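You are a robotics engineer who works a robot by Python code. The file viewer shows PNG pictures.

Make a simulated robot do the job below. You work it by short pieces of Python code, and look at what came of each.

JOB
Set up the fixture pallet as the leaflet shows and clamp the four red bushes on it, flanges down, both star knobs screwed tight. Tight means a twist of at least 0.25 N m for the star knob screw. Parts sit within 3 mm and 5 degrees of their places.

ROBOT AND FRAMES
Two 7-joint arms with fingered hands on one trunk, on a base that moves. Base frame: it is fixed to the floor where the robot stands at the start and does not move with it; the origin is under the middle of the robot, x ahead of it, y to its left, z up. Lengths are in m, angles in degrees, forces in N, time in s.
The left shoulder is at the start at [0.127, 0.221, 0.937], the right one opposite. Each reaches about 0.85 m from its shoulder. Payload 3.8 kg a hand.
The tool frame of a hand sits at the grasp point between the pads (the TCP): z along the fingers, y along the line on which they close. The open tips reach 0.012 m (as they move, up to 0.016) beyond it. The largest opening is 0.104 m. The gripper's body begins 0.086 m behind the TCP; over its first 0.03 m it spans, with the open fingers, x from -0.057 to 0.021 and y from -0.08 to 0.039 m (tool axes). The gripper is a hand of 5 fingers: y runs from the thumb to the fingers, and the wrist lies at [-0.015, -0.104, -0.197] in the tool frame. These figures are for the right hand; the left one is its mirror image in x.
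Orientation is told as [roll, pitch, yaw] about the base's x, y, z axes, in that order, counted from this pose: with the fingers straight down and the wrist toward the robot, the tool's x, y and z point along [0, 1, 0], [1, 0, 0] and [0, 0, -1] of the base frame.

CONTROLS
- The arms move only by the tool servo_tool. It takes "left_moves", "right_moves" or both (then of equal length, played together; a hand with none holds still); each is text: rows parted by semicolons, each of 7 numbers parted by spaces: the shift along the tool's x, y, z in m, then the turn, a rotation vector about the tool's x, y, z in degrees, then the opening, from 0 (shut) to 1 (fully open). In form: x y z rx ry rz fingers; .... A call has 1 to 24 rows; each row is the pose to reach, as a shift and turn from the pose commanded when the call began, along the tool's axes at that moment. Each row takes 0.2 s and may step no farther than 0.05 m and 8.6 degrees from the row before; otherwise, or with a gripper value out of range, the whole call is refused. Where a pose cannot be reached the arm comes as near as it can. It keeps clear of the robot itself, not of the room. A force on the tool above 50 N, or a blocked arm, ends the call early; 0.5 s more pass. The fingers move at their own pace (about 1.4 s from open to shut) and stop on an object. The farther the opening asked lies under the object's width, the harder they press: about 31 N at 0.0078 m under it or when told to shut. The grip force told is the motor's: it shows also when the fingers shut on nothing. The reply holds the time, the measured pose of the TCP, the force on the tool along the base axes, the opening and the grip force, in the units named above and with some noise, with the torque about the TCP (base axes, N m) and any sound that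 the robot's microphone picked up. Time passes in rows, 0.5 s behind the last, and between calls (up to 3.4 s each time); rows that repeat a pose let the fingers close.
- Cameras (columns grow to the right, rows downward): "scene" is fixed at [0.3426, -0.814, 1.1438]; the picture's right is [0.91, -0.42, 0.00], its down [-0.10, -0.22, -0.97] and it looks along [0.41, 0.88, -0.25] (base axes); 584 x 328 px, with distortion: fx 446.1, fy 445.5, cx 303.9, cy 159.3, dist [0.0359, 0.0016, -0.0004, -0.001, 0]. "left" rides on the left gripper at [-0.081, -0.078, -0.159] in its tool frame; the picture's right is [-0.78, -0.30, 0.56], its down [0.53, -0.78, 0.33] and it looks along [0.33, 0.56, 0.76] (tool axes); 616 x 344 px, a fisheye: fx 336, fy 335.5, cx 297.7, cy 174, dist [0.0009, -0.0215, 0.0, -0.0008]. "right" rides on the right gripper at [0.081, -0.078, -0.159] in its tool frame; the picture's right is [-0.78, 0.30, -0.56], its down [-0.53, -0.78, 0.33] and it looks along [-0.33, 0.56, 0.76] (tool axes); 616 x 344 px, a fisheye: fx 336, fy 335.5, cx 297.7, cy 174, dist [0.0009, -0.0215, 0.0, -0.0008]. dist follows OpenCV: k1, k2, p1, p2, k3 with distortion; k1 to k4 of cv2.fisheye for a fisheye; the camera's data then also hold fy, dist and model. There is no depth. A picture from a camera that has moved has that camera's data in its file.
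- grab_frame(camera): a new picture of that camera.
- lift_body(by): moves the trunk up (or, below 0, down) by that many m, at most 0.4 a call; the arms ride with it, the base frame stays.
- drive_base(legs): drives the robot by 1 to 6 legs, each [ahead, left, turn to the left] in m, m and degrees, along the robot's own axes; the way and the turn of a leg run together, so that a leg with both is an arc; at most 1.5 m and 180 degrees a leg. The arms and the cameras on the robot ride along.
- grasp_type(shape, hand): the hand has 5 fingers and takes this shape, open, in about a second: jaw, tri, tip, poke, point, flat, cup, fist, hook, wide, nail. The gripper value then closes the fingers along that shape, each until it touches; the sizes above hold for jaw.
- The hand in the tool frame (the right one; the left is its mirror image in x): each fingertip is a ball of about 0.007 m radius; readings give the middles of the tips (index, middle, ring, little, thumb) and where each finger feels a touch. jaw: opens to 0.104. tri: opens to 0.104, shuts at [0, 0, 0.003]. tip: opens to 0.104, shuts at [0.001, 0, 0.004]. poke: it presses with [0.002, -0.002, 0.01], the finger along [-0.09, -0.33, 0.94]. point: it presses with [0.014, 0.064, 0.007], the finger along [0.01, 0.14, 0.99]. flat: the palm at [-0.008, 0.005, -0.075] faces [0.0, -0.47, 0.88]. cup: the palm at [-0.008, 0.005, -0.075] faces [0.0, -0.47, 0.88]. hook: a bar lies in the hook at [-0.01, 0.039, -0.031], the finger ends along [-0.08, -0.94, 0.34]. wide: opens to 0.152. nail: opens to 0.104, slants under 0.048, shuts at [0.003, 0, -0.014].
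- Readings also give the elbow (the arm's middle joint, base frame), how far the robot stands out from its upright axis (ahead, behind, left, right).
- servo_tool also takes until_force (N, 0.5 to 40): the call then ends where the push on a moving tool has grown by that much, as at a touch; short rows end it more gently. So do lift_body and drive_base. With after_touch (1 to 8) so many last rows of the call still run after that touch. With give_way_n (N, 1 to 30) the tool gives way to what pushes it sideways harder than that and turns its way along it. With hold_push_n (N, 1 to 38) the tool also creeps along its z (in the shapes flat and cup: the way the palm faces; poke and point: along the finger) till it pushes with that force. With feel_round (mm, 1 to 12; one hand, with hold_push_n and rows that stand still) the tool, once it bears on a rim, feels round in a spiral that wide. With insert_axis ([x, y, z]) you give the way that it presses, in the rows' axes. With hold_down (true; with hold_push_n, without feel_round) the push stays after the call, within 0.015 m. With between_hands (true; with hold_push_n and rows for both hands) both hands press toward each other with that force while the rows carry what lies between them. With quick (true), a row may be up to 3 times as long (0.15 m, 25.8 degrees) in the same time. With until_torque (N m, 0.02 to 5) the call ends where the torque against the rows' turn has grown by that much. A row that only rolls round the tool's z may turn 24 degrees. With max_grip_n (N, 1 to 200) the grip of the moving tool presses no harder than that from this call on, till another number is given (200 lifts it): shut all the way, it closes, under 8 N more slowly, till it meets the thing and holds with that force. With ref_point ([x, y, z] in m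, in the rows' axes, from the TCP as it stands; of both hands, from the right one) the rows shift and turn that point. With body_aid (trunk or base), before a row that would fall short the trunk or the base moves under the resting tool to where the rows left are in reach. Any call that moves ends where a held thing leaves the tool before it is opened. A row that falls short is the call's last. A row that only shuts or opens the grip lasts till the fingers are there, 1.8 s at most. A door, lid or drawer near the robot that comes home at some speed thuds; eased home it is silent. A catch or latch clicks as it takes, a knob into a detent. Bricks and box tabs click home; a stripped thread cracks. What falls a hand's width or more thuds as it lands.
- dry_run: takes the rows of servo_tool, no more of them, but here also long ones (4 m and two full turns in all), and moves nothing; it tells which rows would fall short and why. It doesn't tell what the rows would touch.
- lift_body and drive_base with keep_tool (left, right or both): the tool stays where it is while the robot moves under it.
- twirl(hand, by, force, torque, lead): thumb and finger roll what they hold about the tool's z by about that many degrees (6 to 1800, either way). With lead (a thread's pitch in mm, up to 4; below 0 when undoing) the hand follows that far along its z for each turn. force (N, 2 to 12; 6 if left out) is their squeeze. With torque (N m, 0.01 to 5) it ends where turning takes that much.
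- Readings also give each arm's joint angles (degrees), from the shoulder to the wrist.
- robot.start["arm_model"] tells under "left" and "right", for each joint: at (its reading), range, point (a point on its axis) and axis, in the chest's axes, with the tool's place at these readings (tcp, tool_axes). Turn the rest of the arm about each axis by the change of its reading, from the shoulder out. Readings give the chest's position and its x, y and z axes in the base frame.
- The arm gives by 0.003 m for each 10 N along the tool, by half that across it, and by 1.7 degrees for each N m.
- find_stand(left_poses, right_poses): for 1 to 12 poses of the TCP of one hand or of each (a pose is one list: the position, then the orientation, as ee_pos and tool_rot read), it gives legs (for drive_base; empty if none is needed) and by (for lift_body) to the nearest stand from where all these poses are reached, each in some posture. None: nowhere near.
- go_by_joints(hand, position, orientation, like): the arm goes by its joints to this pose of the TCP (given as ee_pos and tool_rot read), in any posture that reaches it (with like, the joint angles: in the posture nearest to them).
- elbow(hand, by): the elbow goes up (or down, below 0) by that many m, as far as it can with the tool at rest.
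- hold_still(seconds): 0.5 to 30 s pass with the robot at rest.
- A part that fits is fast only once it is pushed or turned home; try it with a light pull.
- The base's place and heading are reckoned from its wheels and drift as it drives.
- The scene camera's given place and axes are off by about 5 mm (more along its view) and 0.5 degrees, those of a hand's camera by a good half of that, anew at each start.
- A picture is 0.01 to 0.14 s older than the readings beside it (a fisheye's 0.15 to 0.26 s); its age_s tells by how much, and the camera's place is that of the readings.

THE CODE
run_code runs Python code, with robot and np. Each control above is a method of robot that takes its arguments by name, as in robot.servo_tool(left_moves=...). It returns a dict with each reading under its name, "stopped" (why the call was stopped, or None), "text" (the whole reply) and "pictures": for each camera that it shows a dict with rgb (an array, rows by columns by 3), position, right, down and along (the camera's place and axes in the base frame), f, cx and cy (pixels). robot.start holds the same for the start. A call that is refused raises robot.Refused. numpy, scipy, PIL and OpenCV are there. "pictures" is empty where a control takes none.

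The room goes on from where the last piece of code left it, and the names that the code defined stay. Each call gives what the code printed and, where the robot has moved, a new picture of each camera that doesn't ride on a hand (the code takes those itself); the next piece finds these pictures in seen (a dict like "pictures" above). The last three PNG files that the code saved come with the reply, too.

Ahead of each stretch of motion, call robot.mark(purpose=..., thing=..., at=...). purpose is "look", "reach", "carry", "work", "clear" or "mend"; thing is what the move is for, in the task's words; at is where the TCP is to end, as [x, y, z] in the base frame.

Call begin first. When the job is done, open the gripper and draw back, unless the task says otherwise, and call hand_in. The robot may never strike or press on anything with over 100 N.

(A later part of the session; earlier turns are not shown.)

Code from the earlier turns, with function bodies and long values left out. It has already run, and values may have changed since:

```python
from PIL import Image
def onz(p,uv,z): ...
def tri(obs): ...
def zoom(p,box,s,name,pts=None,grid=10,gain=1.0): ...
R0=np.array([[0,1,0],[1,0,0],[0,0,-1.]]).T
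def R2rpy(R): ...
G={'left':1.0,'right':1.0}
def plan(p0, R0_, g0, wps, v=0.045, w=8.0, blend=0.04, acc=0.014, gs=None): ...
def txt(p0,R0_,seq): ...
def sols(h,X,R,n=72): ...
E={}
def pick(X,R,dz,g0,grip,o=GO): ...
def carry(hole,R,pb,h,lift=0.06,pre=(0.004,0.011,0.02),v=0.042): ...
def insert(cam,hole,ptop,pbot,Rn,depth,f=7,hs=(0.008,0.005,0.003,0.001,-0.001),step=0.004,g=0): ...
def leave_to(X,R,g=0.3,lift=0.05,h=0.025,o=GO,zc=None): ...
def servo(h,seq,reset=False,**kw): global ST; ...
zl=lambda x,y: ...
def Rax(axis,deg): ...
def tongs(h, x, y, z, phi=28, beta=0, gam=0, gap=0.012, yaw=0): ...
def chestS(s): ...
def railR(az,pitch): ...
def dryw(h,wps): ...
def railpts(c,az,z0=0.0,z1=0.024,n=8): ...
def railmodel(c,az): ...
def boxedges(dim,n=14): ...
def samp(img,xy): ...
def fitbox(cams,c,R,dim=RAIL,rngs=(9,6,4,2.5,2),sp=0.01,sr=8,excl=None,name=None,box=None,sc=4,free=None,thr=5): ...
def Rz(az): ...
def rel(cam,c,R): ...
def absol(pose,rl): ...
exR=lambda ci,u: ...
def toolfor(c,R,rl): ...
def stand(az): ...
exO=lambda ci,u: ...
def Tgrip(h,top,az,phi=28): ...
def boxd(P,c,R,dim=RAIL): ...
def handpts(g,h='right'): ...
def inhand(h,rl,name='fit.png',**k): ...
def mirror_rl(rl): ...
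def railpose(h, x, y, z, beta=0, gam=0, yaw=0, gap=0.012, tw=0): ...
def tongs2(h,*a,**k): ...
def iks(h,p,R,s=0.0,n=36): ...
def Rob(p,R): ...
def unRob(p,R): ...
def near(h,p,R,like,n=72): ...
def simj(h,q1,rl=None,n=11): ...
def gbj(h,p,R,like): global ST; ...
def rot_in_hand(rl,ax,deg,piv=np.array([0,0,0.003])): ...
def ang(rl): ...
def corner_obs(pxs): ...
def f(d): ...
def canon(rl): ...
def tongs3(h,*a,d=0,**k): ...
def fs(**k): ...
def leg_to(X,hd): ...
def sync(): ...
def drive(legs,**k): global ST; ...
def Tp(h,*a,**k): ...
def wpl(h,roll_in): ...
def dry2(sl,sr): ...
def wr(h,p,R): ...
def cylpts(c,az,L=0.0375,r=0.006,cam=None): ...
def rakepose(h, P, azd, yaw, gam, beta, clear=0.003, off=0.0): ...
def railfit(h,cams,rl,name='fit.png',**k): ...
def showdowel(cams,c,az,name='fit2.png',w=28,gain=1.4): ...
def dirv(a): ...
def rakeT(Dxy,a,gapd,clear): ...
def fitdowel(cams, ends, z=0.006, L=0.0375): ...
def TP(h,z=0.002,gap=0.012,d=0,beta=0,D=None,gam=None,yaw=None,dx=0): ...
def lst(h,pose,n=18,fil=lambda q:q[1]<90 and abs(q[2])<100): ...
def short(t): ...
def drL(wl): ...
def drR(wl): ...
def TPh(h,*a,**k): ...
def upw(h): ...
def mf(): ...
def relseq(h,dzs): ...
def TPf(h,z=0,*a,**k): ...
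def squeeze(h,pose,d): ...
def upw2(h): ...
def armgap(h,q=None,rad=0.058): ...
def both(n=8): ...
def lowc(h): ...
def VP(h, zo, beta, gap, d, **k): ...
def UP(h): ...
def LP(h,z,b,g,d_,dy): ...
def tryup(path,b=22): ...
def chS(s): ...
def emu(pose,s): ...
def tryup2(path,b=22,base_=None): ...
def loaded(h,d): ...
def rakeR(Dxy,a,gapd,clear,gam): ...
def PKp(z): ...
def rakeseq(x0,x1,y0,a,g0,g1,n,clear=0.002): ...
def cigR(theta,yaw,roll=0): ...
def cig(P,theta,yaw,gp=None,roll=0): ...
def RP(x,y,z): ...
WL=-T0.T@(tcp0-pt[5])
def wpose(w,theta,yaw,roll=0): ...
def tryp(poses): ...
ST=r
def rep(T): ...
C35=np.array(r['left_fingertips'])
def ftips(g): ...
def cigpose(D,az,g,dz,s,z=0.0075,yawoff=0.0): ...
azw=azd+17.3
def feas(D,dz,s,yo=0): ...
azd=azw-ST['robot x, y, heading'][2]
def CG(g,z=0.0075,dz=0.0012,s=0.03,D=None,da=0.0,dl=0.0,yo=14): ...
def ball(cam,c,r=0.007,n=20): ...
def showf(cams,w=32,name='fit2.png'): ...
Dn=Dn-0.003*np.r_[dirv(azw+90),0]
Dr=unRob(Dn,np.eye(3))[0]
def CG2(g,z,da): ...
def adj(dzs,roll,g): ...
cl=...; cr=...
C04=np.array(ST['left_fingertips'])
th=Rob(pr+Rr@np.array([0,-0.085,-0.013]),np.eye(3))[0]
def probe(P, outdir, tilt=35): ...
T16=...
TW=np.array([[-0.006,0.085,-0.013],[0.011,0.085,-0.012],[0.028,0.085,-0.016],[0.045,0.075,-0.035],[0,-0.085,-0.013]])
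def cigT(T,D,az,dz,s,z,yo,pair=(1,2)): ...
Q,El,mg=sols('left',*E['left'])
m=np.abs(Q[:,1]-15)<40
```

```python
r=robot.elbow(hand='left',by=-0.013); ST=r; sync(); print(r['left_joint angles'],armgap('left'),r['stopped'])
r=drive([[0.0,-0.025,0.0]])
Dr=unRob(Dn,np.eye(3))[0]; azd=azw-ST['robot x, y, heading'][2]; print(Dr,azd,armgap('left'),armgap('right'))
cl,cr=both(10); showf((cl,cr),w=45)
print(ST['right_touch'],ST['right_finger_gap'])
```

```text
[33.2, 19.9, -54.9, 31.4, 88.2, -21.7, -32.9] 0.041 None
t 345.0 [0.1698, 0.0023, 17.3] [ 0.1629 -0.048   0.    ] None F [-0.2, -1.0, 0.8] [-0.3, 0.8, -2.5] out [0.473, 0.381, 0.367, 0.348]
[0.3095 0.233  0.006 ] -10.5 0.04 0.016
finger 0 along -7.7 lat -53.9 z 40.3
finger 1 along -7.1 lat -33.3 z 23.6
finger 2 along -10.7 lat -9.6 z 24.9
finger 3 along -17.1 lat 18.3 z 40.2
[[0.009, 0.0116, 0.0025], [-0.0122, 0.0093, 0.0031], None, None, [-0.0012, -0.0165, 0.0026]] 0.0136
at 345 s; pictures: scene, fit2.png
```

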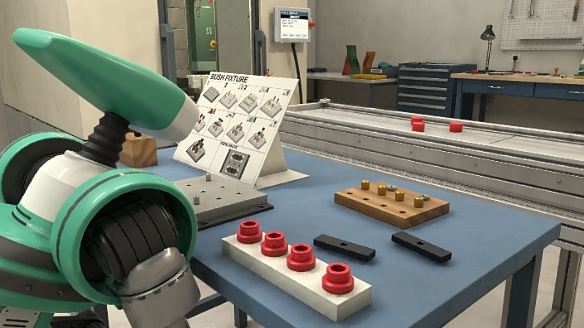

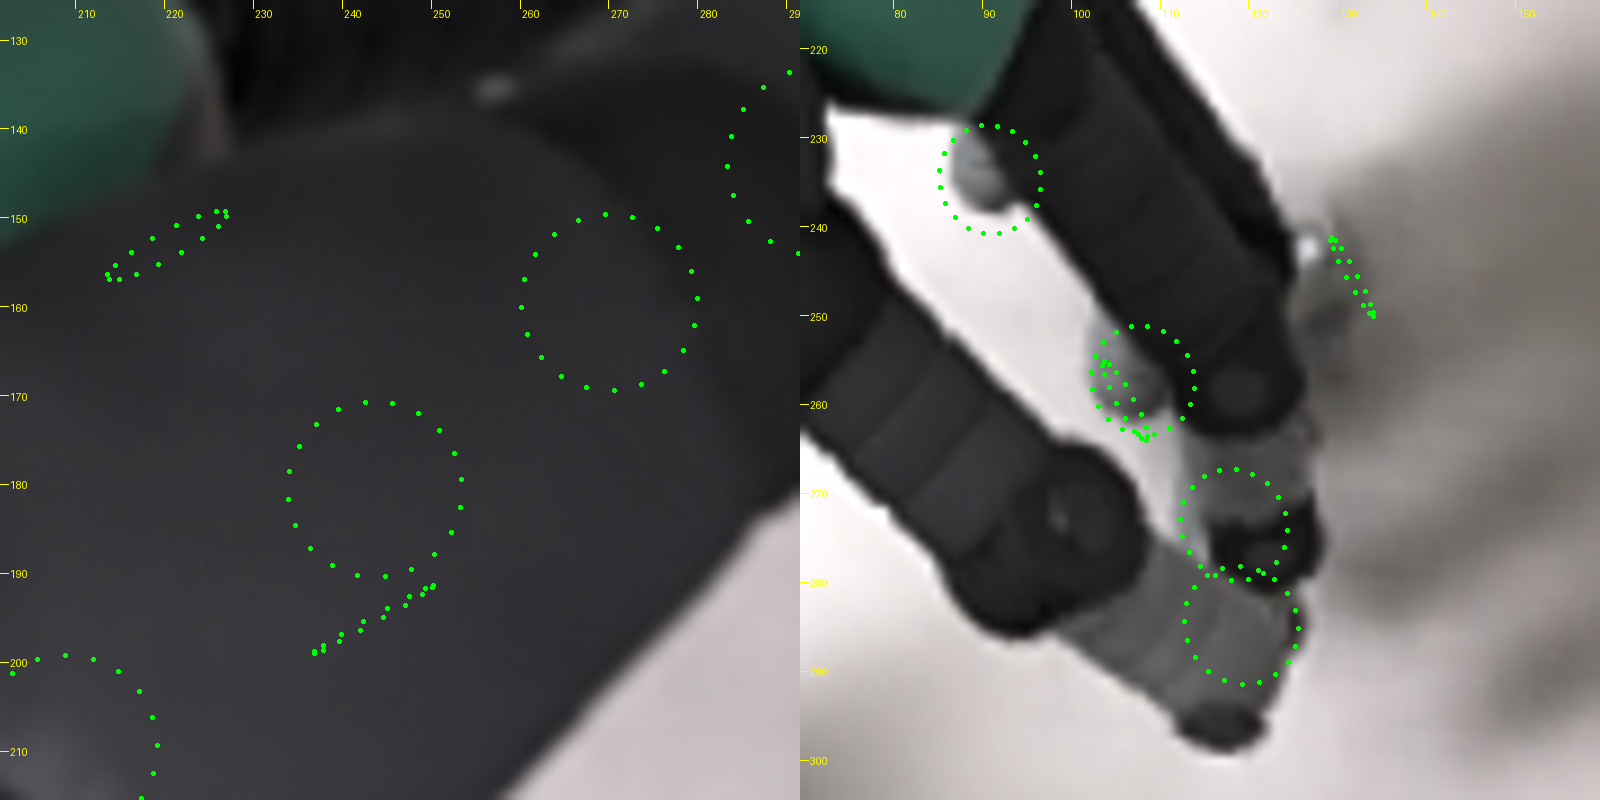

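```python
d=onz(cr,(128.0,246.0),0.006)[0]-Dn; print('along %.1f lat %.1f'%(1000*d[:2]@dirv(azw),1000*d[:2]@dirv(azw+90)))
zoom(cr,(115,230,145,260),25,'z.png',gain=1.6)
Dn=onz(cr,(128.0,246.0),0.006)[0]-0.0185*np.r_[dirv(azw),0]; Dr=unRob(Dn,np.eye(3))[0]; print(Dr)
T22=T16+(C35-T16)*0.3
def CW(z,da=-0.006,dl=0.0,dz=0.003,s=0.015,yo=6,T=None): return Rob(*cigT(T22 if T is None else T,Dr[:2]+da*dirv(azd)+dl*dirv(azd+90),azd,dz,s,z,yo))
ph,Rh=CW(0.023)
seq=plan(*E['left'],0.04,[(ph,Rh,0.22)],v=0.012,acc=0.005)
seq=[(p,R,0.22) for p,R,g in seq]
t=robot.dry_run(left_moves=txt(*E['left'],seq+[CW(0.015)+(0.22,),CW(0.008)+(0.22,)]))['text'].split('\n')[0]; print(len(seq),t,wr('left',*unRob(*CW(0.008))))
if 'every row' in t:
    robot.mark(purpose='mend',thing='dropped steel dowel',at=[float(x) for x in ph])
    r=servo('left',seq+[seq[-1]]*2)
    rep(np.array(r['left_fingertips'])); print(r.get('left_touch'),armgap('left'))
    cl,cr=both(10); showf((cl,cr),w=35)
```

```text
along 14.3 lat 2.0
[0.3057 0.2357 0.006 ]
4 every row is in reach (array([0.2884, 0.2822, 0.2713]), np.float64(0.6156390079454174))
t 346.2 left [0.3298 0.2994 0.0731] [-13.5, 37.2, -2.2] F [-0.3, 0.3, -0.1] T [-0.02, -0.01, 0.0] gap 0.0143 grip 0.0 q [35.3, 25.6, -66.2, 40.1, 67.2, -22.7, -6.2] stopped: None
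    left_mean force: [-0.06, 0.08, -0.02]
    left joints allow a turn about the tool's z of: [0.0, 0.0]
    meas-aim mm [ 1.   1.6 -0. ] deg [ 0.03  0.08 -0.24] meas-chain [ 1.   1.6 -0. ]
[[-0.0151, 0.0695, -0.0051], [0.0087, 0.0776, 0.0028], [0.0342, 0.0714, -0.003], [0.0581, 0.054, -0.0184], [-0.0542, 0.0403, -0.035]]
   len [np.float64(0.261), np.float64(0.2706), np.float64(0.2628), np.float64(0.2428)] i-m 0.0264 m-r 0.0269 i-r 0.0494 r-l 0.0333
None 0.037
finger 0 along -5.5 lat -34.6 z 38.1
finger 1 along -3.8 lat -13.3 z 22.7
finger 2 along -4.8 lat 13.3 z 26.2
finger 3 along -8.8 lat 41.1 z 44.2
at 346 s; pictures: scene, z.png, fit2.png
```

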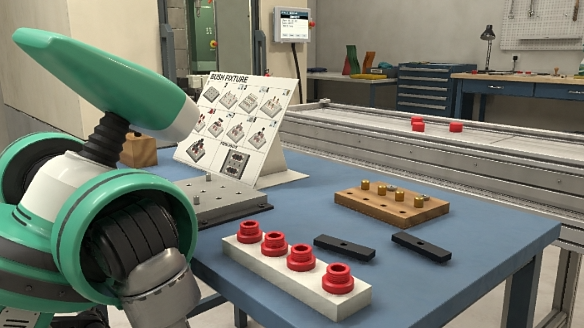

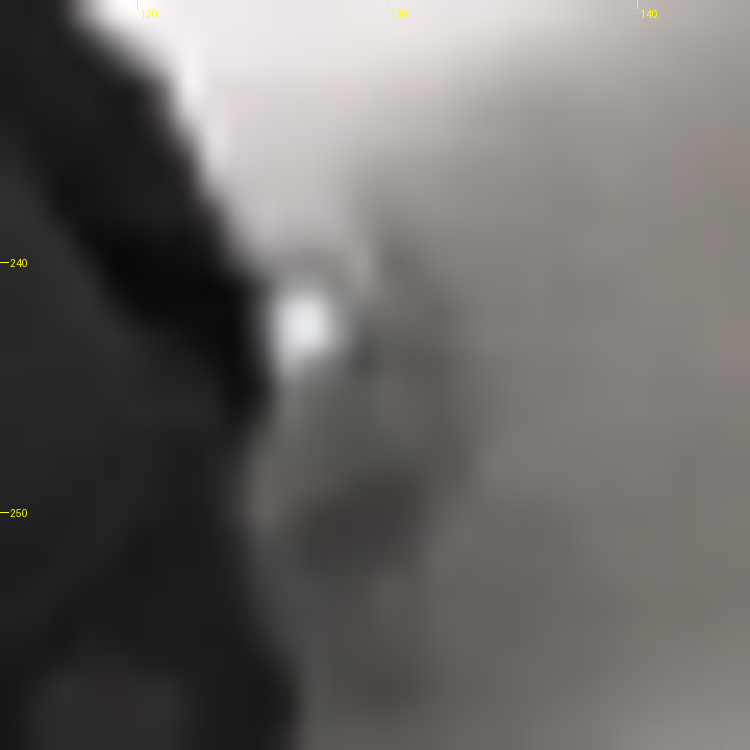

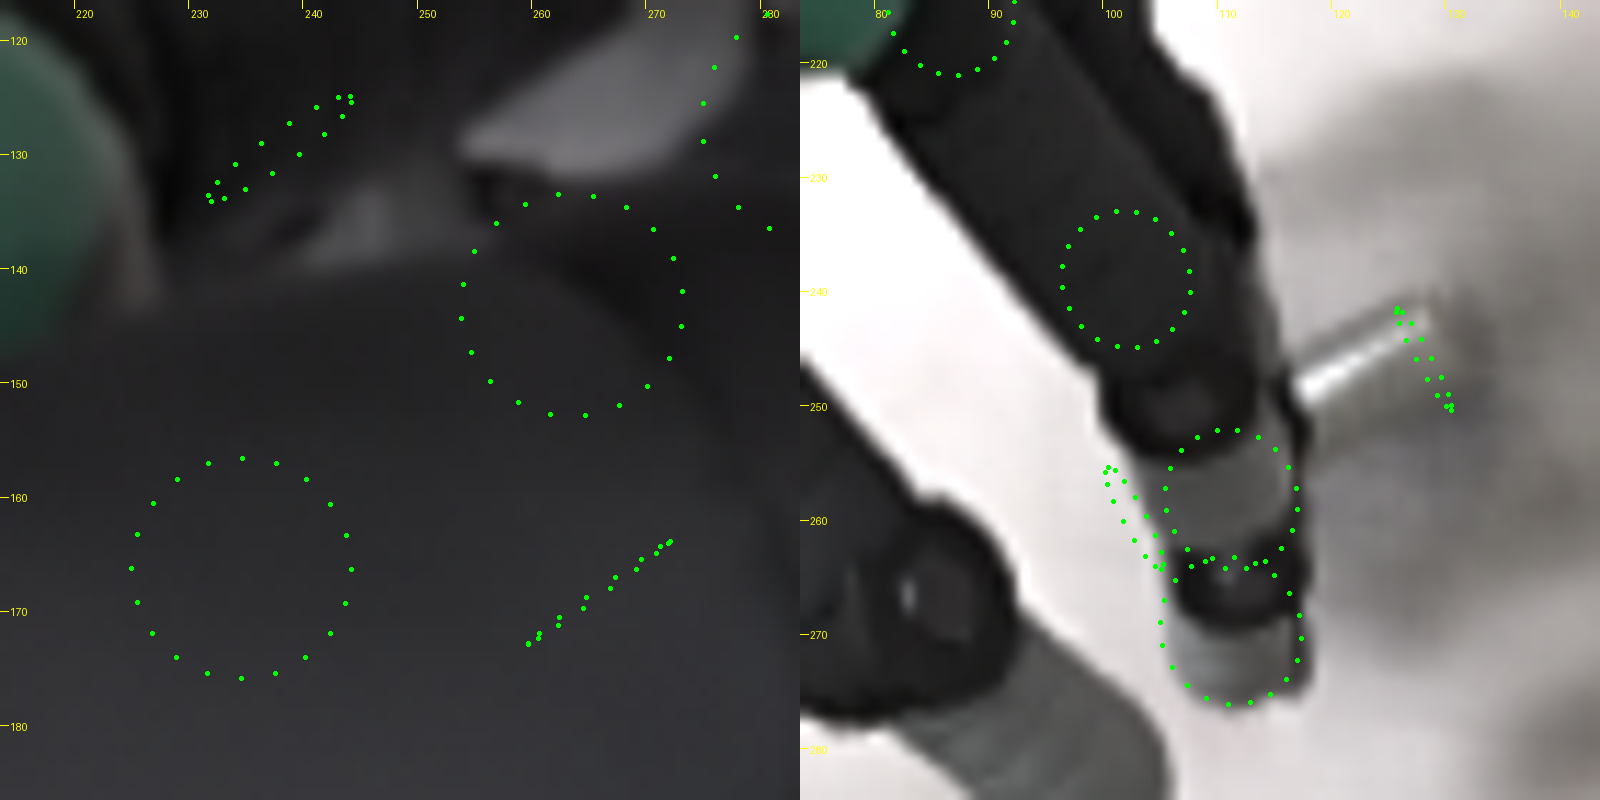

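```python
Dn=Dn+0.003*np.r_[dirv(azw),0]; Dr=unRob(Dn,np.eye(3))[0]
p0,R0l=E['left']
seq=[(p0-np.array([0,0,d]),R0l,0.22) for d in (0.004,0.008,0.0105,0.012,0.013,0.0138,0.0145)]
r=servo('left',seq,until_force=2.5)
rep(np.array(r['left_fingertips'])); print(r.get('left_touch'),armgap('left'))
cl,cr=both(10); showf((cl,cr),w=35)
```

```text
t 348.4 left [0.3298 0.2987 0.0597] [-13.5, 37.2, -2.3] F [0.2, -0.1, -0.2] T [0.0, 0.02, -0.02] gap 0.0134 grip 0.1 q [36.7, 18.9, -62.4, 27.7, 77.1, -21.7, -21.8] stopped: stopped in row 7 (left hand): the force on the tool changed by as much as was asked; the commanded pose now lies on the row's line, as far along as the tool got
    left joints allow a turn about the tool's z of: [0.0, 0.0]
    stopped in row 7 (left hand): the force on the tool changed by as much as was asked; the commanded pose now lies on the row's line, as far along as the tool got
    meas-aim mm [-0.4 -0.2  0.9] deg [-0.03  0.1  -0.23] meas-chain None
[[-0.0151, 0.0695, -0.0051], [0.0083, 0.0786, 0.0023], [0.0342, 0.0714, -0.003], [0.0581, 0.054, -0.0184], [-0.0542, 0.0403, -0.035]]
   len [np.float64(0.261), np.float64(0.2709), np.float64(0.2628), np.float64(0.2428)] i-m 0.0262 m-r 0.0274 i-r 0.0494 r-l 0.0333
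None 0.034
finger 0 along -11.2 lat -35.6 z 24.8
finger 1 along -8.3 lat -14.8 z 9.2
finger 2 along -10.4 lat 12.3 z 12.7
finger 3 along -14.4 lat 40.1 z 30.6
at 348 s; pictures: scene, fit2.png
```

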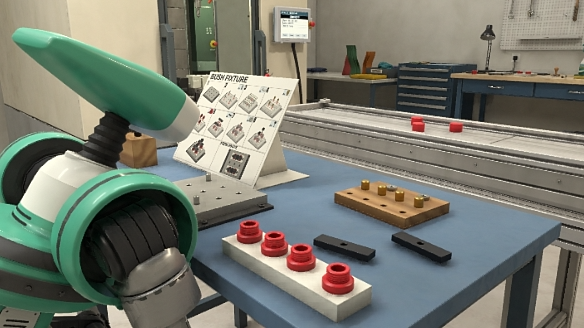

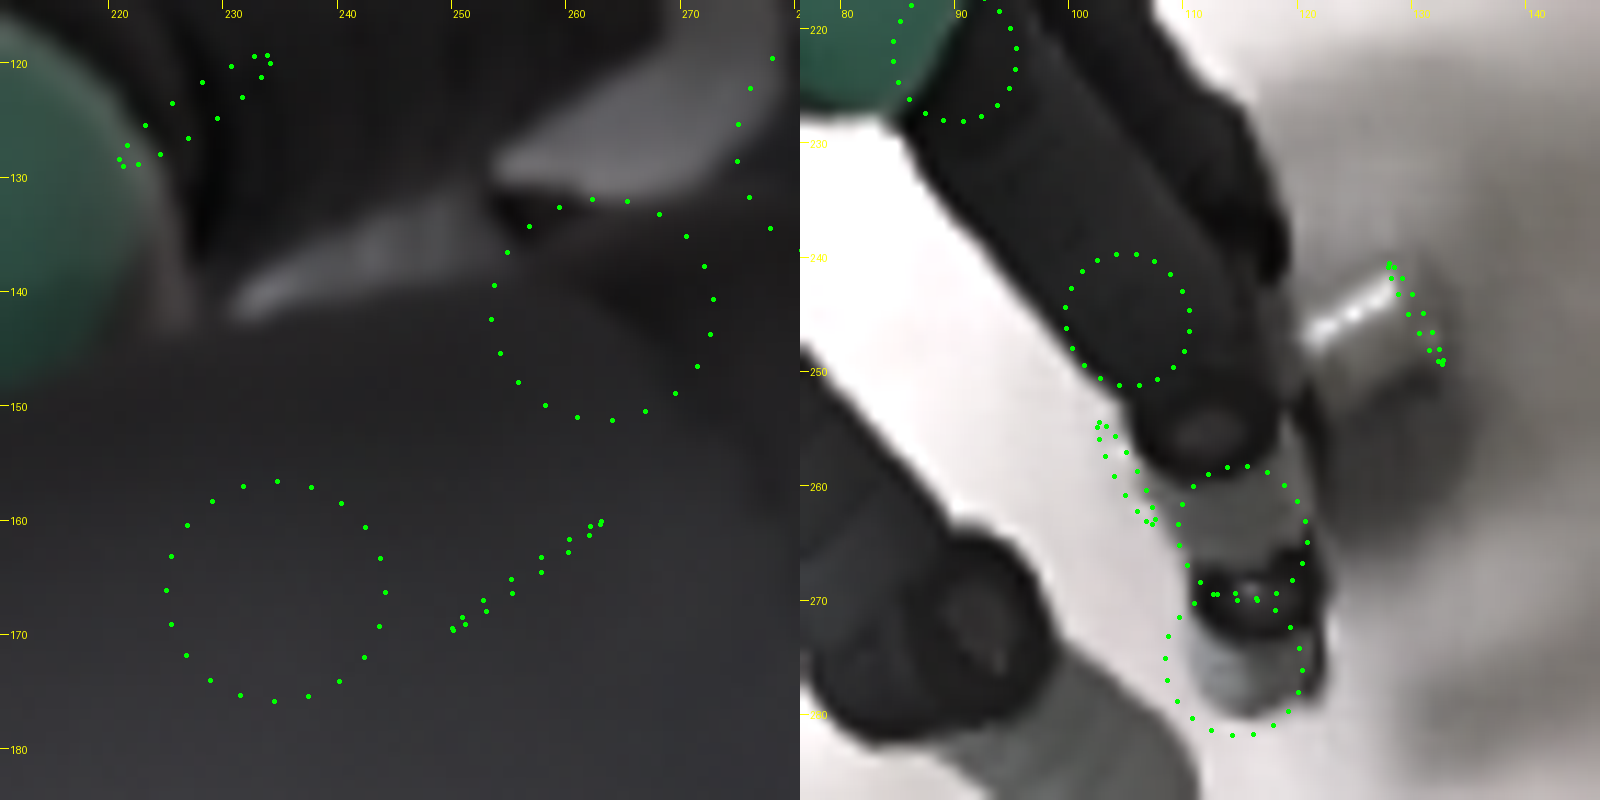

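```python
robot.mark(purpose='mend',thing='dropped steel dowel (draw two fingers together)',at=[float(x) for x in E['left'][0]])
r=robot.grasp_type(shape='wide',hand='left'); ST=r; sync(); G['left']=1.0
print(r['left_force'],r.get('left_touch'),r['left_finger_gap'],r['stopped'],[l for l in r['text'].split('\n') if 'sound' in l or 'hear' in l])
TW=np.array(r['left_fingertips']); rep(TW)
cl,cr=both(10); showf((cl,cr),w=35)
Image.fromarray(np.hstack([cl['rgb'],cr['rgb']]).astype(np.uint8)).resize((1848,516)).save('both.png')
```

```text
[0.5, 0.7, 3.3] [None, [0.0149, 0.0891, -0.0054], [0.024, 0.0869, -0.0104], None, None] 0.1264 None []
[[-0.0055, 0.0827, -0.0139], [0.0111, 0.0844, -0.0125], [0.0277, 0.0821, -0.0156], [0.0484, 0.073, -0.0319], [-0.0006, -0.0759, -0.0086]]
   len [np.float64(0.2628), np.float64(0.2643), np.float64(0.2607), np.float64(0.2449)] i-m 0.0167 m-r 0.0170 i-r 0.0332 r-l 0.0279
finger 0 along 6.3 lat -26.3 z 22.0
finger 1 along 7.0 lat -10.4 z 16.8
finger 2 along 7.3 lat 6.6 z 17.4
finger 3 along 10.3 lat 30.4 z 31.7
at 350 s; pictures: scene, fit2.png, both.png
```

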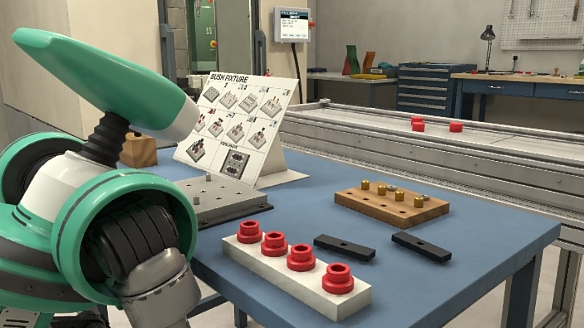

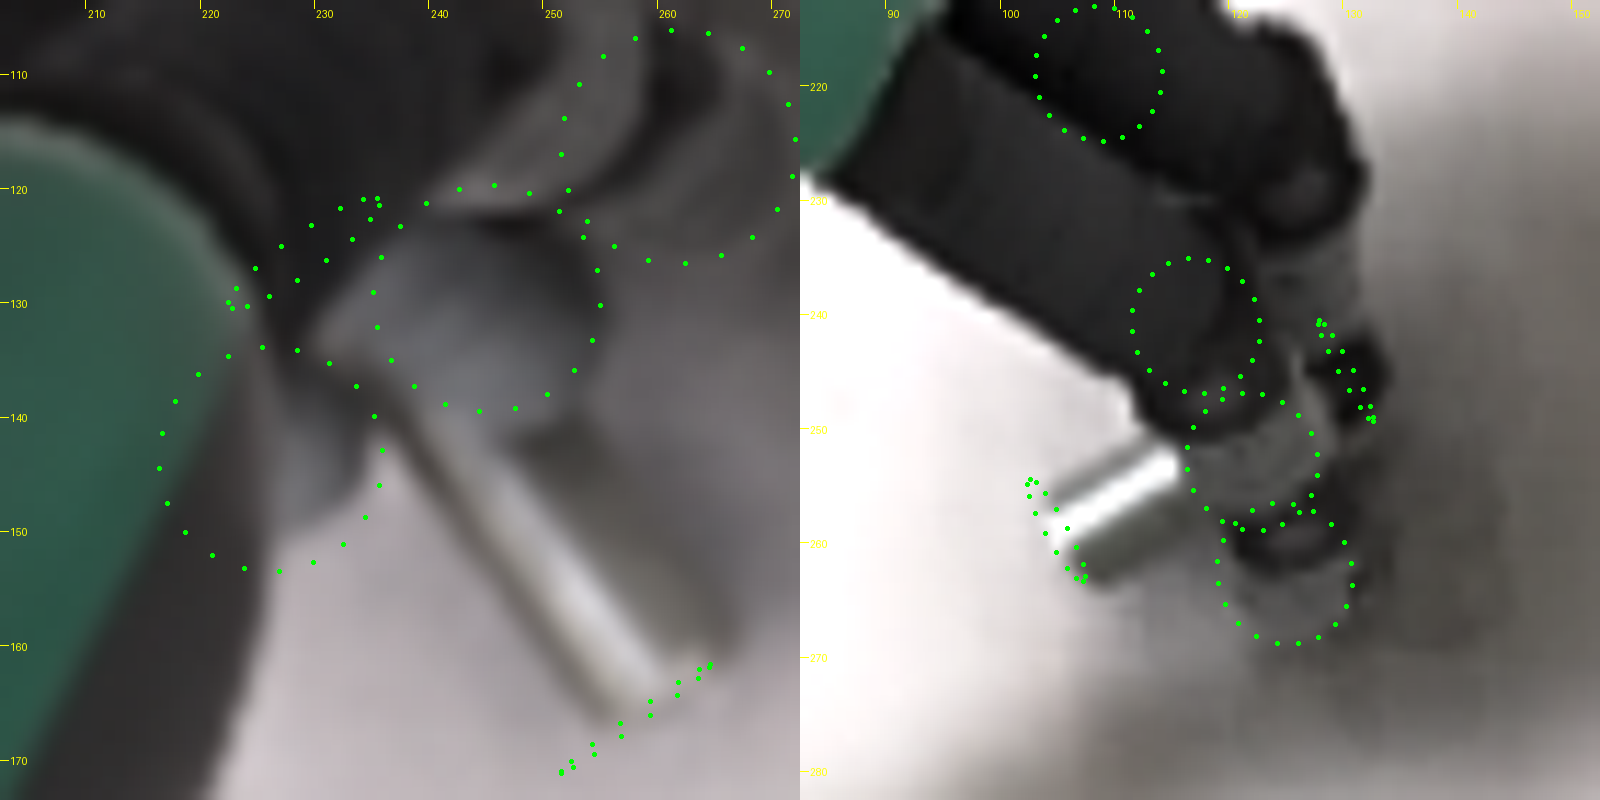

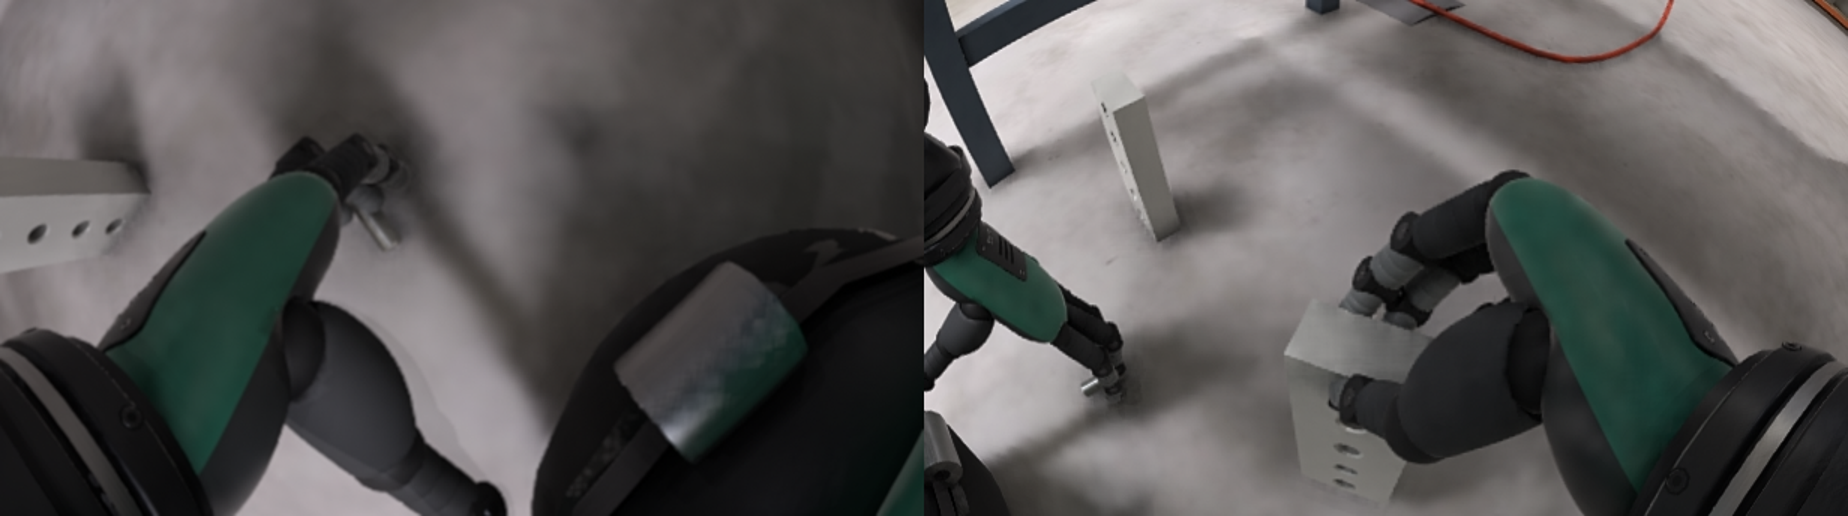

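```python
p0,R0l=E['left']; piv=p0+R0l@TW[1]; axw=np.r_[dirv(azw),0]
def wed(d,roll):
    Rr_=Rax(axw,roll); return (piv+Rr_@(p0-piv)-np.array([0,0,d]),Rr_@R0l,1.0)
seq=[wed(0.0005,2.5),wed(0.001,5),wed(0.002,6),wed(0.003,6.5)]+[wed(d,6.5) for d in (0.004,0.005,0.006,0.007,0.008,0.009)]
print([round(wr('left',*unRob(*q[:2]))[1],4) for q in seq],((seq[-1][0]+TW@seq[-1][1].T)[:,2]*1000).round(1))
t=robot.dry_run(left_moves=txt(*E['left'],seq))['text'].split('\n')[0]; print(t)
if 'every row' in t:
    robot.mark(purpose='mend',thing='dropped steel dowel (wedge it between two fingers)',at=[float(x) for x in seq[-1][0]])
    r=servo('left',seq,until_force=12)
    rep(np.array(r['left_fingertips'])); print(r.get('left_touch'),armgap('left'))
    cl,cr=both(10); showf((cl,cr),w=35)
```

```text
[np.float64(0.6109), np.float64(0.6086), np.float64(0.6086), np.float64(0.6091), np.float64(0.6101), np.float64(0.6111), np.float64(0.6121), np.float64(0.613), np.float64(0.614), np.float64(0.615)] [ 11.2   7.8  10.4  27.2 103.5]
every row is in reach
t 352.0 left [0.3294 0.302  0.0583] [-6.4, 38.0, 0.1] F [0.8, 7.4, 2.7] T [-0.39, -0.1, -0.47] gap 0.1514 grip 0.0 q [37.6, 20.6, -70.2, 33.1, 56.0, -20.7, 4.7] stopped: stopped in row 8 (left hand): the force on the tool changed by as much as was asked (hand on the robot's body); the commanded pose now lies on the row's line, as far along as the tool got
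    left_touch: [-, [0.0158, 0.0872, -0.0063], [0.0229, 0.0901, -0.0123], -, [-0.0061, -0.0852, -0.012]]
    left joints allow a turn about the tool's z of: [0.0, 0.0]
    stopped in row 8 (left hand): the force on the tool changed by as much as was asked (hand on the robot's body); the commanded pose now lies on the row's line, as far along as the tool got
    meas-aim mm [-0.3  8.8  8. ] deg [-0.75  0.32 -2.14] meas-chain None
[[-0.0055, 0.0827, -0.0139], [0.0104, 0.0832, -0.0132], [0.0285, 0.0833, -0.0161], [0.0466, 0.0781, -0.0382], [-0.0012, -0.083, -0.0151]]
   len [np.float64(0.2628), np.float64(0.2629), np.float64(0.2613), np.float64(0.2442)] i-m 0.0159 m-r 0.0183 i-r 0.0341 r-l 0.0290
[None, [0.0158, 0.0872, -0.0063], [0.0229, 0.0901, -0.0123], None, [-0.0061, -0.0852, -0.012]] 0.032
finger 0 along 8.0 lat -22.9 z 20.2
finger 1 along 8.6 lat -7.2 z 17.9
finger 2 along 11.3 lat 10.9 z 18.5
finger 3 along 21.7 lat 30.4 z 37.4
at 352 s; pictures: scene, fit2.png
```

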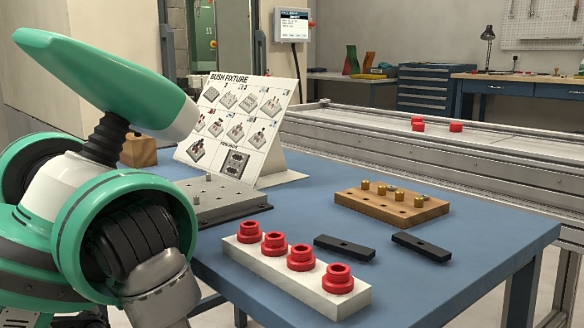

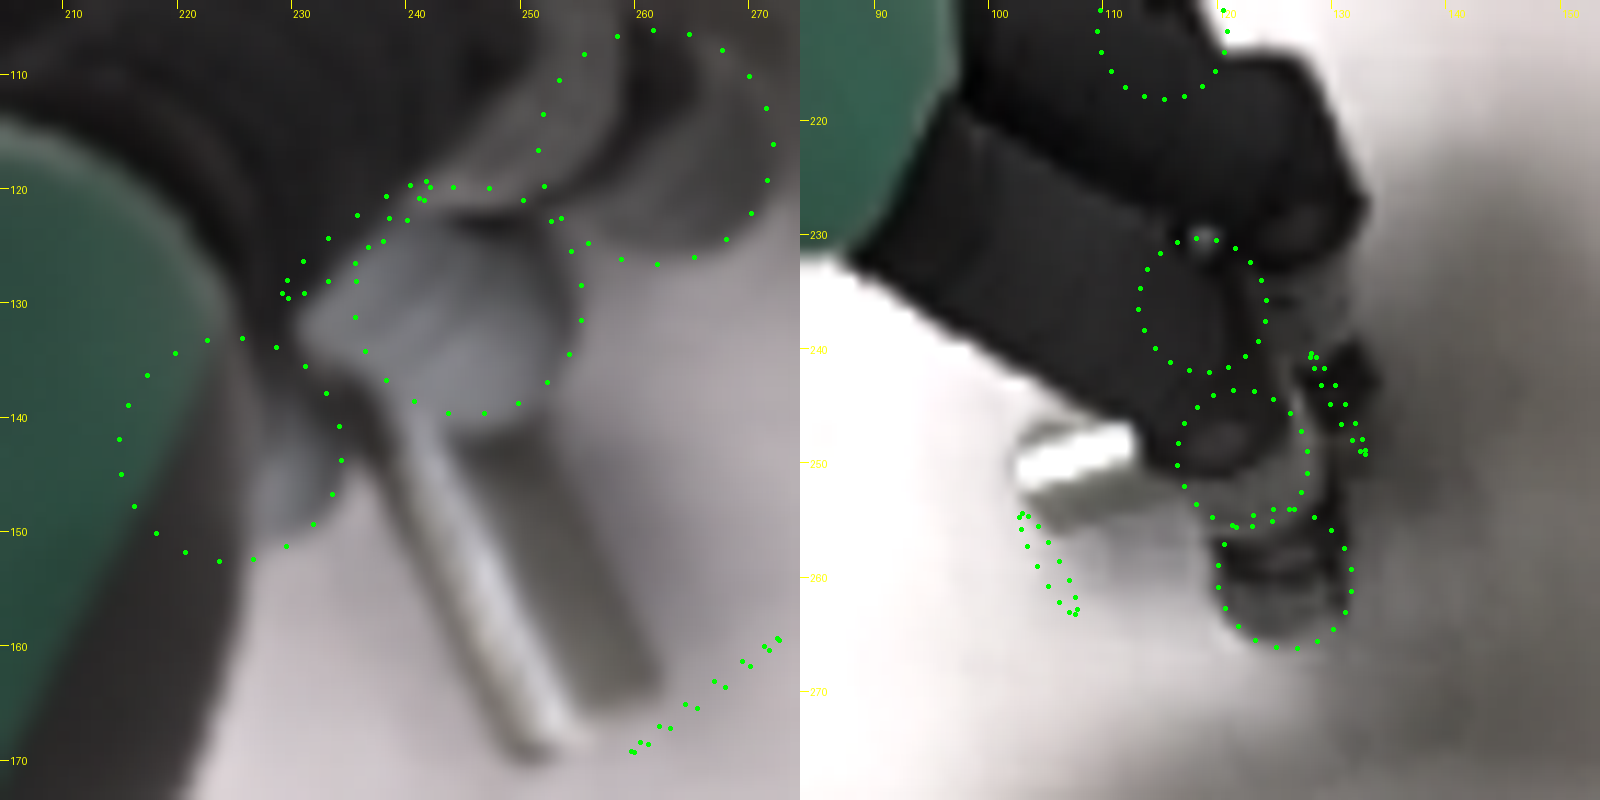

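```python
TW=np.array(ST['left_fingertips']); pr,Rr=unRob(*E['left']); print('thumb',pr+Rr@TW[4],'touch',pr+Rr@np.array(ST['left_touch'][4]),R2rpy(Rr),wr('left',pr,Rr))
a1=onz(cl,(256.5,168.5),0.006)[0]; a2=onz(cl,(243.5,143),0.006)[0]; b1=onz(cr,(104.5,251.3),0.006)[0]; b2=onz(cr,(114,249.8),0.006)[0]
for a,b in ((a1,a2),(b1,b2)):
    a=unRob(a,np.eye(3))[0]; b=unRob(b,np.eye(3))[0]; print(a.round(4),np.degrees(np.arctan2(*(b-a)[[1,0]])))
print((pr+TW@Rr.T).round(4)); print('tool x az',np.degrees(np.arctan2(Rr[1,0],Rr[0,0]))-90)
```

```text
thumb [0.189  0.254  0.1225] touch [0.1843 0.25   0.1219] [ -6.5954  37.8687 -17.0688] (array([0.2887, 0.2621, 0.2771]), np.float64(0.6083993837936611))
[0.2938 0.2464 0.006 ] -21.50407688416042
[0.2948 0.2481 0.006 ] -30.93622075779705
[[0.3123 0.2115 0.0202]
 [0.3158 0.2269 0.0179]
 [0.3218 0.2442 0.0185]
 [0.3355 0.2614 0.0374]
 [0.189  0.254  0.1225]]
tool x az -13.009049838825476
at 352 s; pictures: none, as the robot has not moved
```

```python
p0,R0l=E['left']; piv=p0+R0l@(TW[1]+TW[2])/2
def yw(a): Rr_=Rz(a); return (piv+Rr_@(p0-piv),Rr_@R0l,1.0)
seq=[yw(-3),yw(-7),yw(-11),yw(-13)]
print([round(wr('left',*unRob(*q[:2]))[1],4) for q in seq])
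robot.mark(purpose='mend',thing='dropped steel dowel (take the thumb off the wheel)',at=[float(x) for x in seq[-1][0]])
r=servo('left',seq+[seq[-1]]*2,reset=True)
TW=np.array(r['left_fingertips']); rep(TW); print(r.get('left_touch'),armgap('left'))
cl,cr=both(10)
pr,Rr=unRob(*E['left']); print((pr+TW@Rr.T).round(4),wr('left',pr,Rr))
Dn=RP(0.311,0.239,0.006); azw=-25+17.3; showf((cl,cr),w=35)
```

```text
[np.float64(0.6088), np.float64(0.6094), np.float64(0.61), np.float64(0.6104)]
t 354.1 left [0.3264 0.3153 0.0569] [-5.6, 37.4, -11.0] F [-0.7, 0.9, 3.5] T [0.04, -0.28, 0.06] gap 0.1513 grip 0.0 q [38.8, 20.2, -72.7, 31.4, 57.2, -20.3, -6.3] stopped: None
    left_mean force: [-0.88, 0.8, 5.99]
    left_touch: [-, [0.0153, 0.0877, -0.0061], [0.0251, 0.0907, -0.0121], -, -]
    left joints allow a turn about the tool's z of: [0.0, 0.0]
    meas-aim mm [-1.7 -2.  -2.7] deg [ 0.67 -0.62  1.16] meas-chain [-1.7 -2.  -2.7]
[[-0.0055, 0.0827, -0.0139], [0.0109, 0.0846, -0.0122], [0.0286, 0.0855, -0.016], [0.0466, 0.0781, -0.0382], [-0.0013, -0.0841, -0.0164]]
   len [np.float64(0.2628), np.float64(0.2646), np.float64(0.2629), np.float64(0.2442)] i-m 0.0166 m-r 0.0181 i-r 0.0343 r-l 0.0295
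[None, [0.0153, 0.0877, -0.0061], [0.0251, 0.0907, -0.0121], None, None] 0.029
[[0.3066 0.2134 0.0172]
 [0.3138 0.2279 0.0134]
 [0.3241 0.2428 0.0144]
 [0.3395 0.2573 0.035 ]
 [0.194  0.2798 0.1211]] (array([0.2924, 0.2657, 0.2744]), np.float64(0.6120171568700616))
finger 0 along 6.8 lat -25.0 z 17.2
finger 1 along 7.2 lat -8.9 z 13.4
finger 2 along 10.3 lat 8.9 z 14.4
finger 3 along 18.1 lat 28.7 z 35.0
at 356 s; pictures: scene, fit2.png
```

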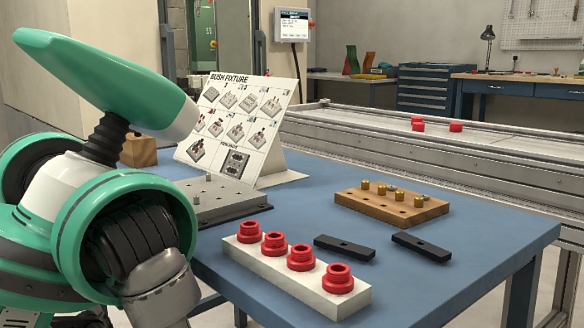

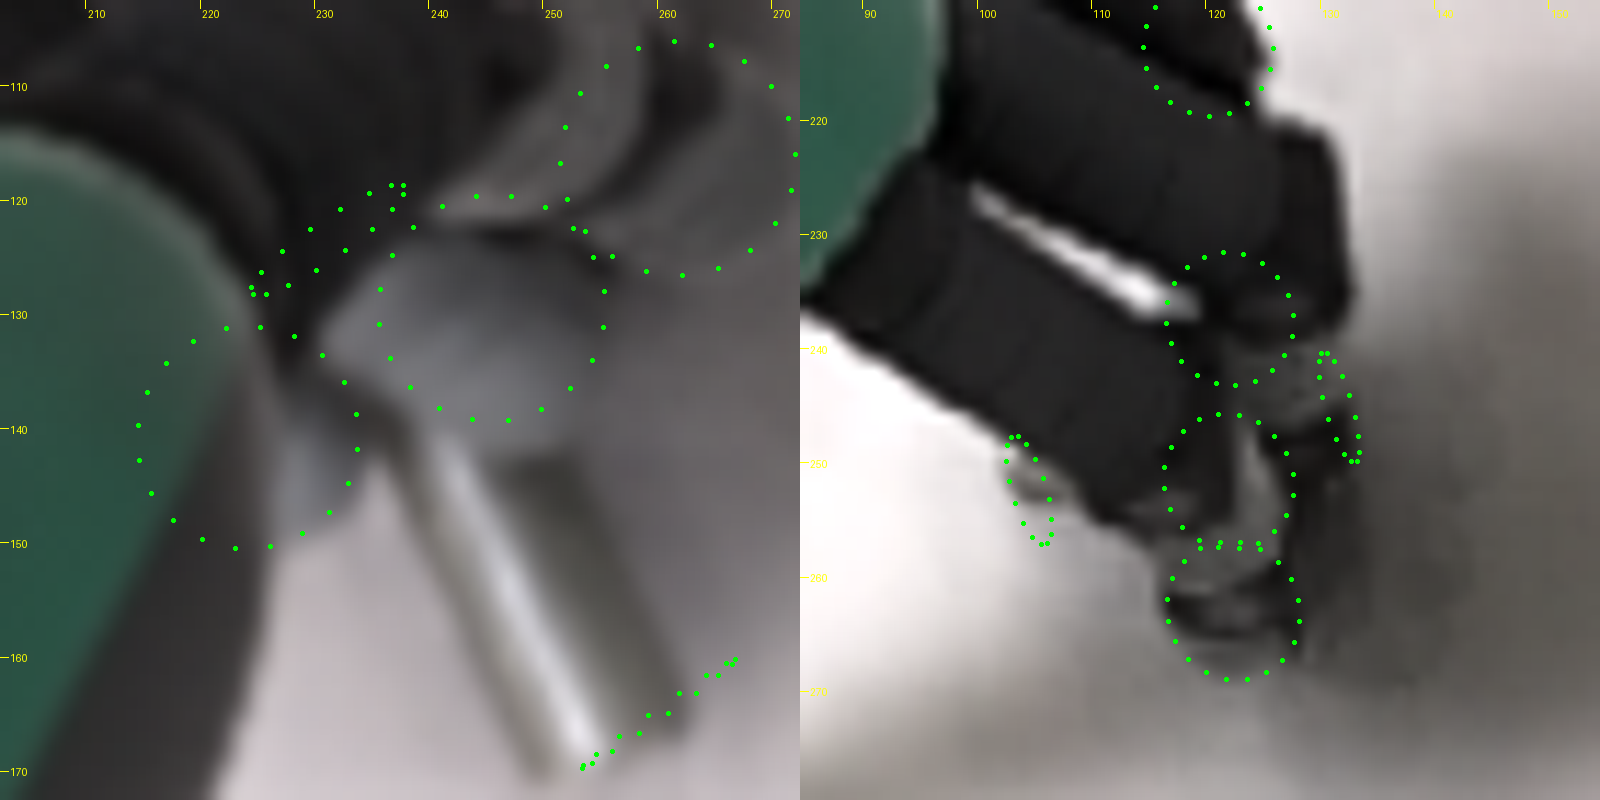

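```python
TWn=np.array([[-0.0055,0.0827,-0.0139],[0.0110,0.0842,-0.0125],[0.0279,0.0835,-0.0158],[0.047,0.077,-0.037],[-0.001,-0.084,-0.0155]])
azw=-28+17.3; axw=np.r_[dirv(azw),0]; latw=np.r_[dirv(azw+90),0]
p0,R0l=E['left']; piv=p0+R0l@TWn[1]
def wed(d,roll,dl=0,da=0):
    Rr_=Rax(axw,roll); return (piv+Rr_@(p0-piv)-np.array([0,0,d])+dl*latw+da*axw,Rr_@R0l,1.0)
seq=[wed(-0.002,0),wed(-0.004,1.5,0.0005,-0.001),wed(-0.005,3.5,0.001,-0.004)]
print([round(wr('left',*unRob(*q[:2]))[1],4) for q in seq]); pr,Rr=unRob(*seq[-1][:2]); print((pr+TWn@Rr.T).round(4))
robot.mark(purpose='mend',thing='dropped steel dowel (wedge it between two fingers)',at=[float(x) for x in seq[-1][0]])
r=servo('left',seq+[seq[-1]]*3,reset=True)
rep(np.array(r['left_fingertips'])); print(r.get('left_touch'),armgap('left'))
cl,cr=both(12)
pr,Rr=unRob(*E['left']); print((pr+TWn@Rr.T).round(4),wr('left',pr,Rr))
showf((cl,cr),w=35); zoom(cl,(215,110,275,180),14,'z.png',gain=1.5)
```

```text
[np.float64(0.6101), np.float64(0.6064), np.float64(0.6032)]
[[0.3034 0.216  0.0212]
 [0.3107 0.2308 0.0189]
 [0.3192 0.2456 0.0216]
 [0.3345 0.2599 0.042 ]
 [0.1876 0.2772 0.1245]]
t 357.0 left [0.3215 0.3152 0.0605] [-1.7, 38.2, -8.8] F [-0.2, -0.2, 0.0] T [-0.01, -0.02, 0.0] gap 0.1514 grip 0.1 q [37.2, 22.9, -73.4, 38.6, 39.7, -23.0, 12.0] stopped: None
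    left_mean force: [-0.29, -0.1, -0.18]
    left joints allow a turn about the tool's z of: [0.0, -20.0]
    meas-aim mm [-1.6  0.7 -0.3] deg [-0.14  0.48 -0.08] meas-chain [-2.4 -1.4 -3.3]
[[-0.0055, 0.0827, -0.0139], [0.0108, 0.083, -0.0128], [0.0277, 0.0831, -0.0172], [0.0466, 0.0781, -0.0382], [-0.0004, -0.0838, -0.0163]]
   len [np.float64(0.2628), np.float64(0.2631), np.float64(0.2603), np.float64(0.2442)] i-m 0.0163 m-r 0.0175 i-r 0.0334 r-l 0.0287
None 0.033
[[0.3019 0.2147 0.0221]
 [0.3092 0.2294 0.0197]
 [0.3177 0.2442 0.0223]
 [0.3331 0.2586 0.0425]
 [0.1867 0.2762 0.1258]] (array([0.2819, 0.2538, 0.2812]), np.float64(0.6023527212982261))
finger 0 along 3.4 lat -25.8 z 22.1
finger 1 along 2.1 lat -9.5 z 20.6
finger 2 along 4.0 lat 7.6 z 23.6
finger 3 along 12.0 lat 27.4 z 42.8
at 357 s; pictures: scene, fit2.png, z.png
```

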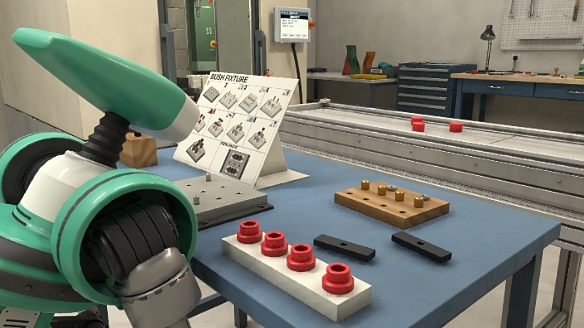

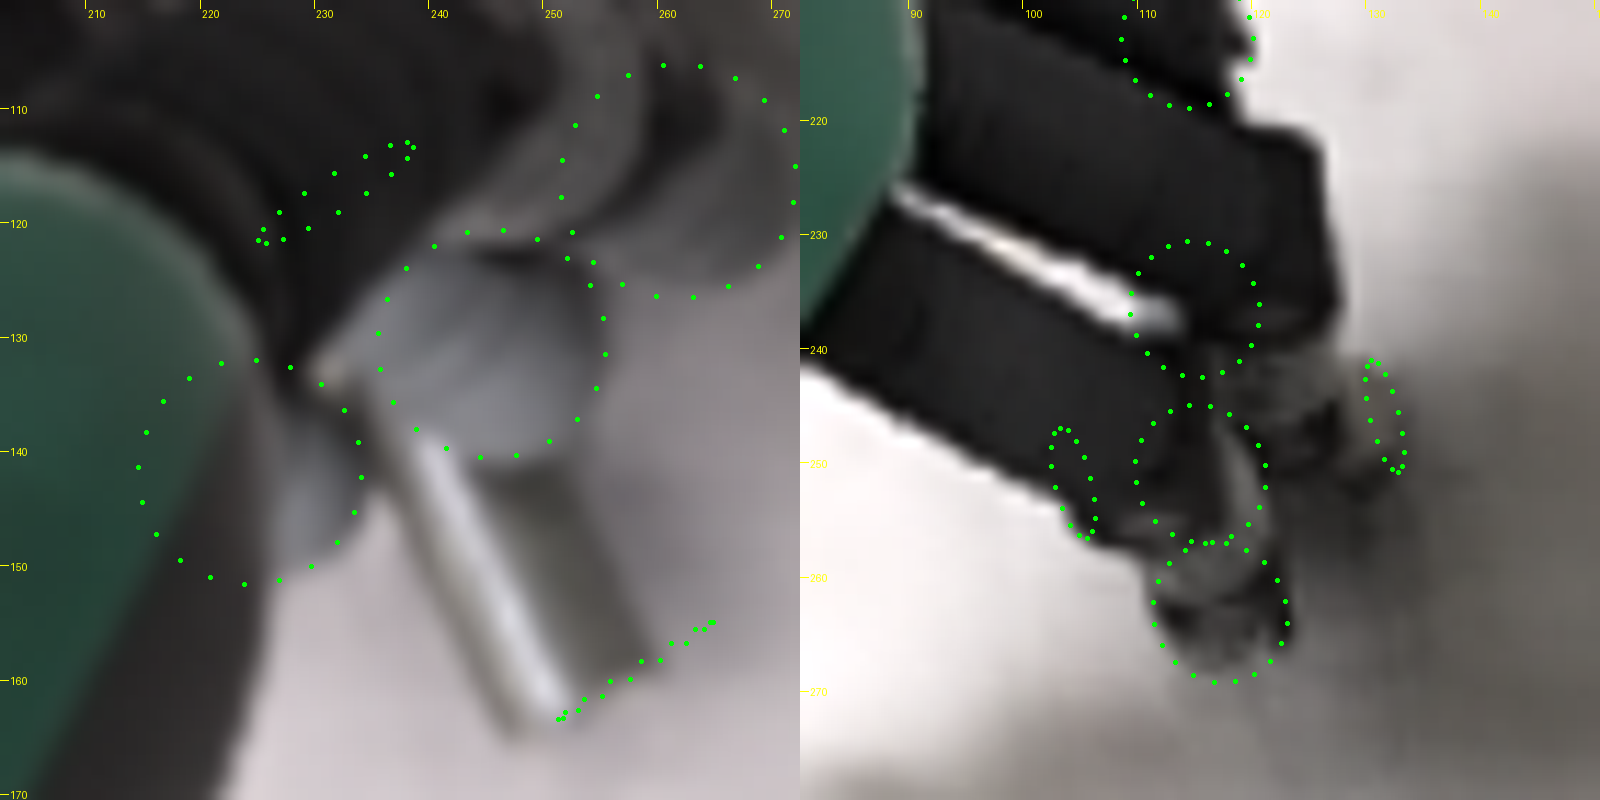

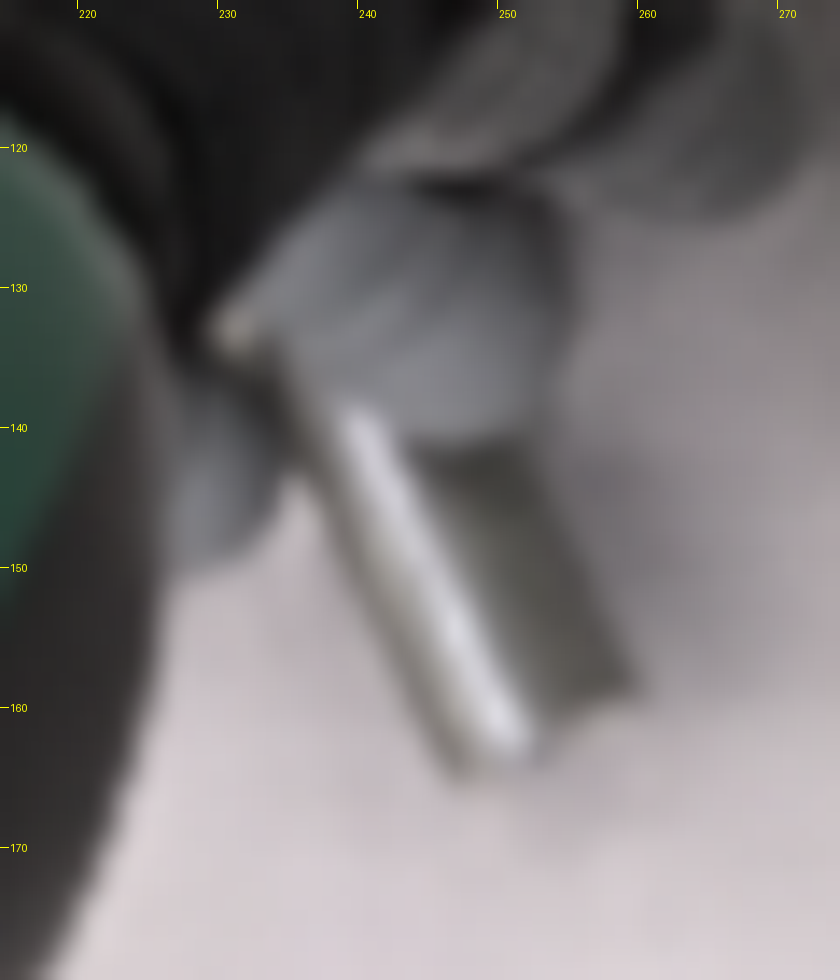

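```python
a1=onz(cl,(253.5,162.3),0.006)[0]; a2=onz(cl,(243.5,142.5),0.006)[0]
azw=np.degrees(np.arctan2(*(a2-a1)[[1,0]])); Dn=a1+0.0187*np.r_[dirv(azw),0]; print(azw-17.3,unRob(Dn,np.eye(3))[0])
showf((cl,cr),w=35)
pr,Rr=unRob(*E['left']); print('tool x az',np.degrees(np.arctan2(Rr[1,0],Rr[0,0]))-90)
```

```text
-33.88148540961188 [0.3121 0.2414 0.006 ]
finger 0 along 6.5 lat -27.9 z 22.1
finger 1 along 3.5 lat -11.9 z 20.6
finger 2 along 3.6 lat 5.3 z 23.6
finger 3 along 9.5 lat 25.9 z 42.8
tool x az -25.001619490622687
at 357 s; pictures: fit2.png
```

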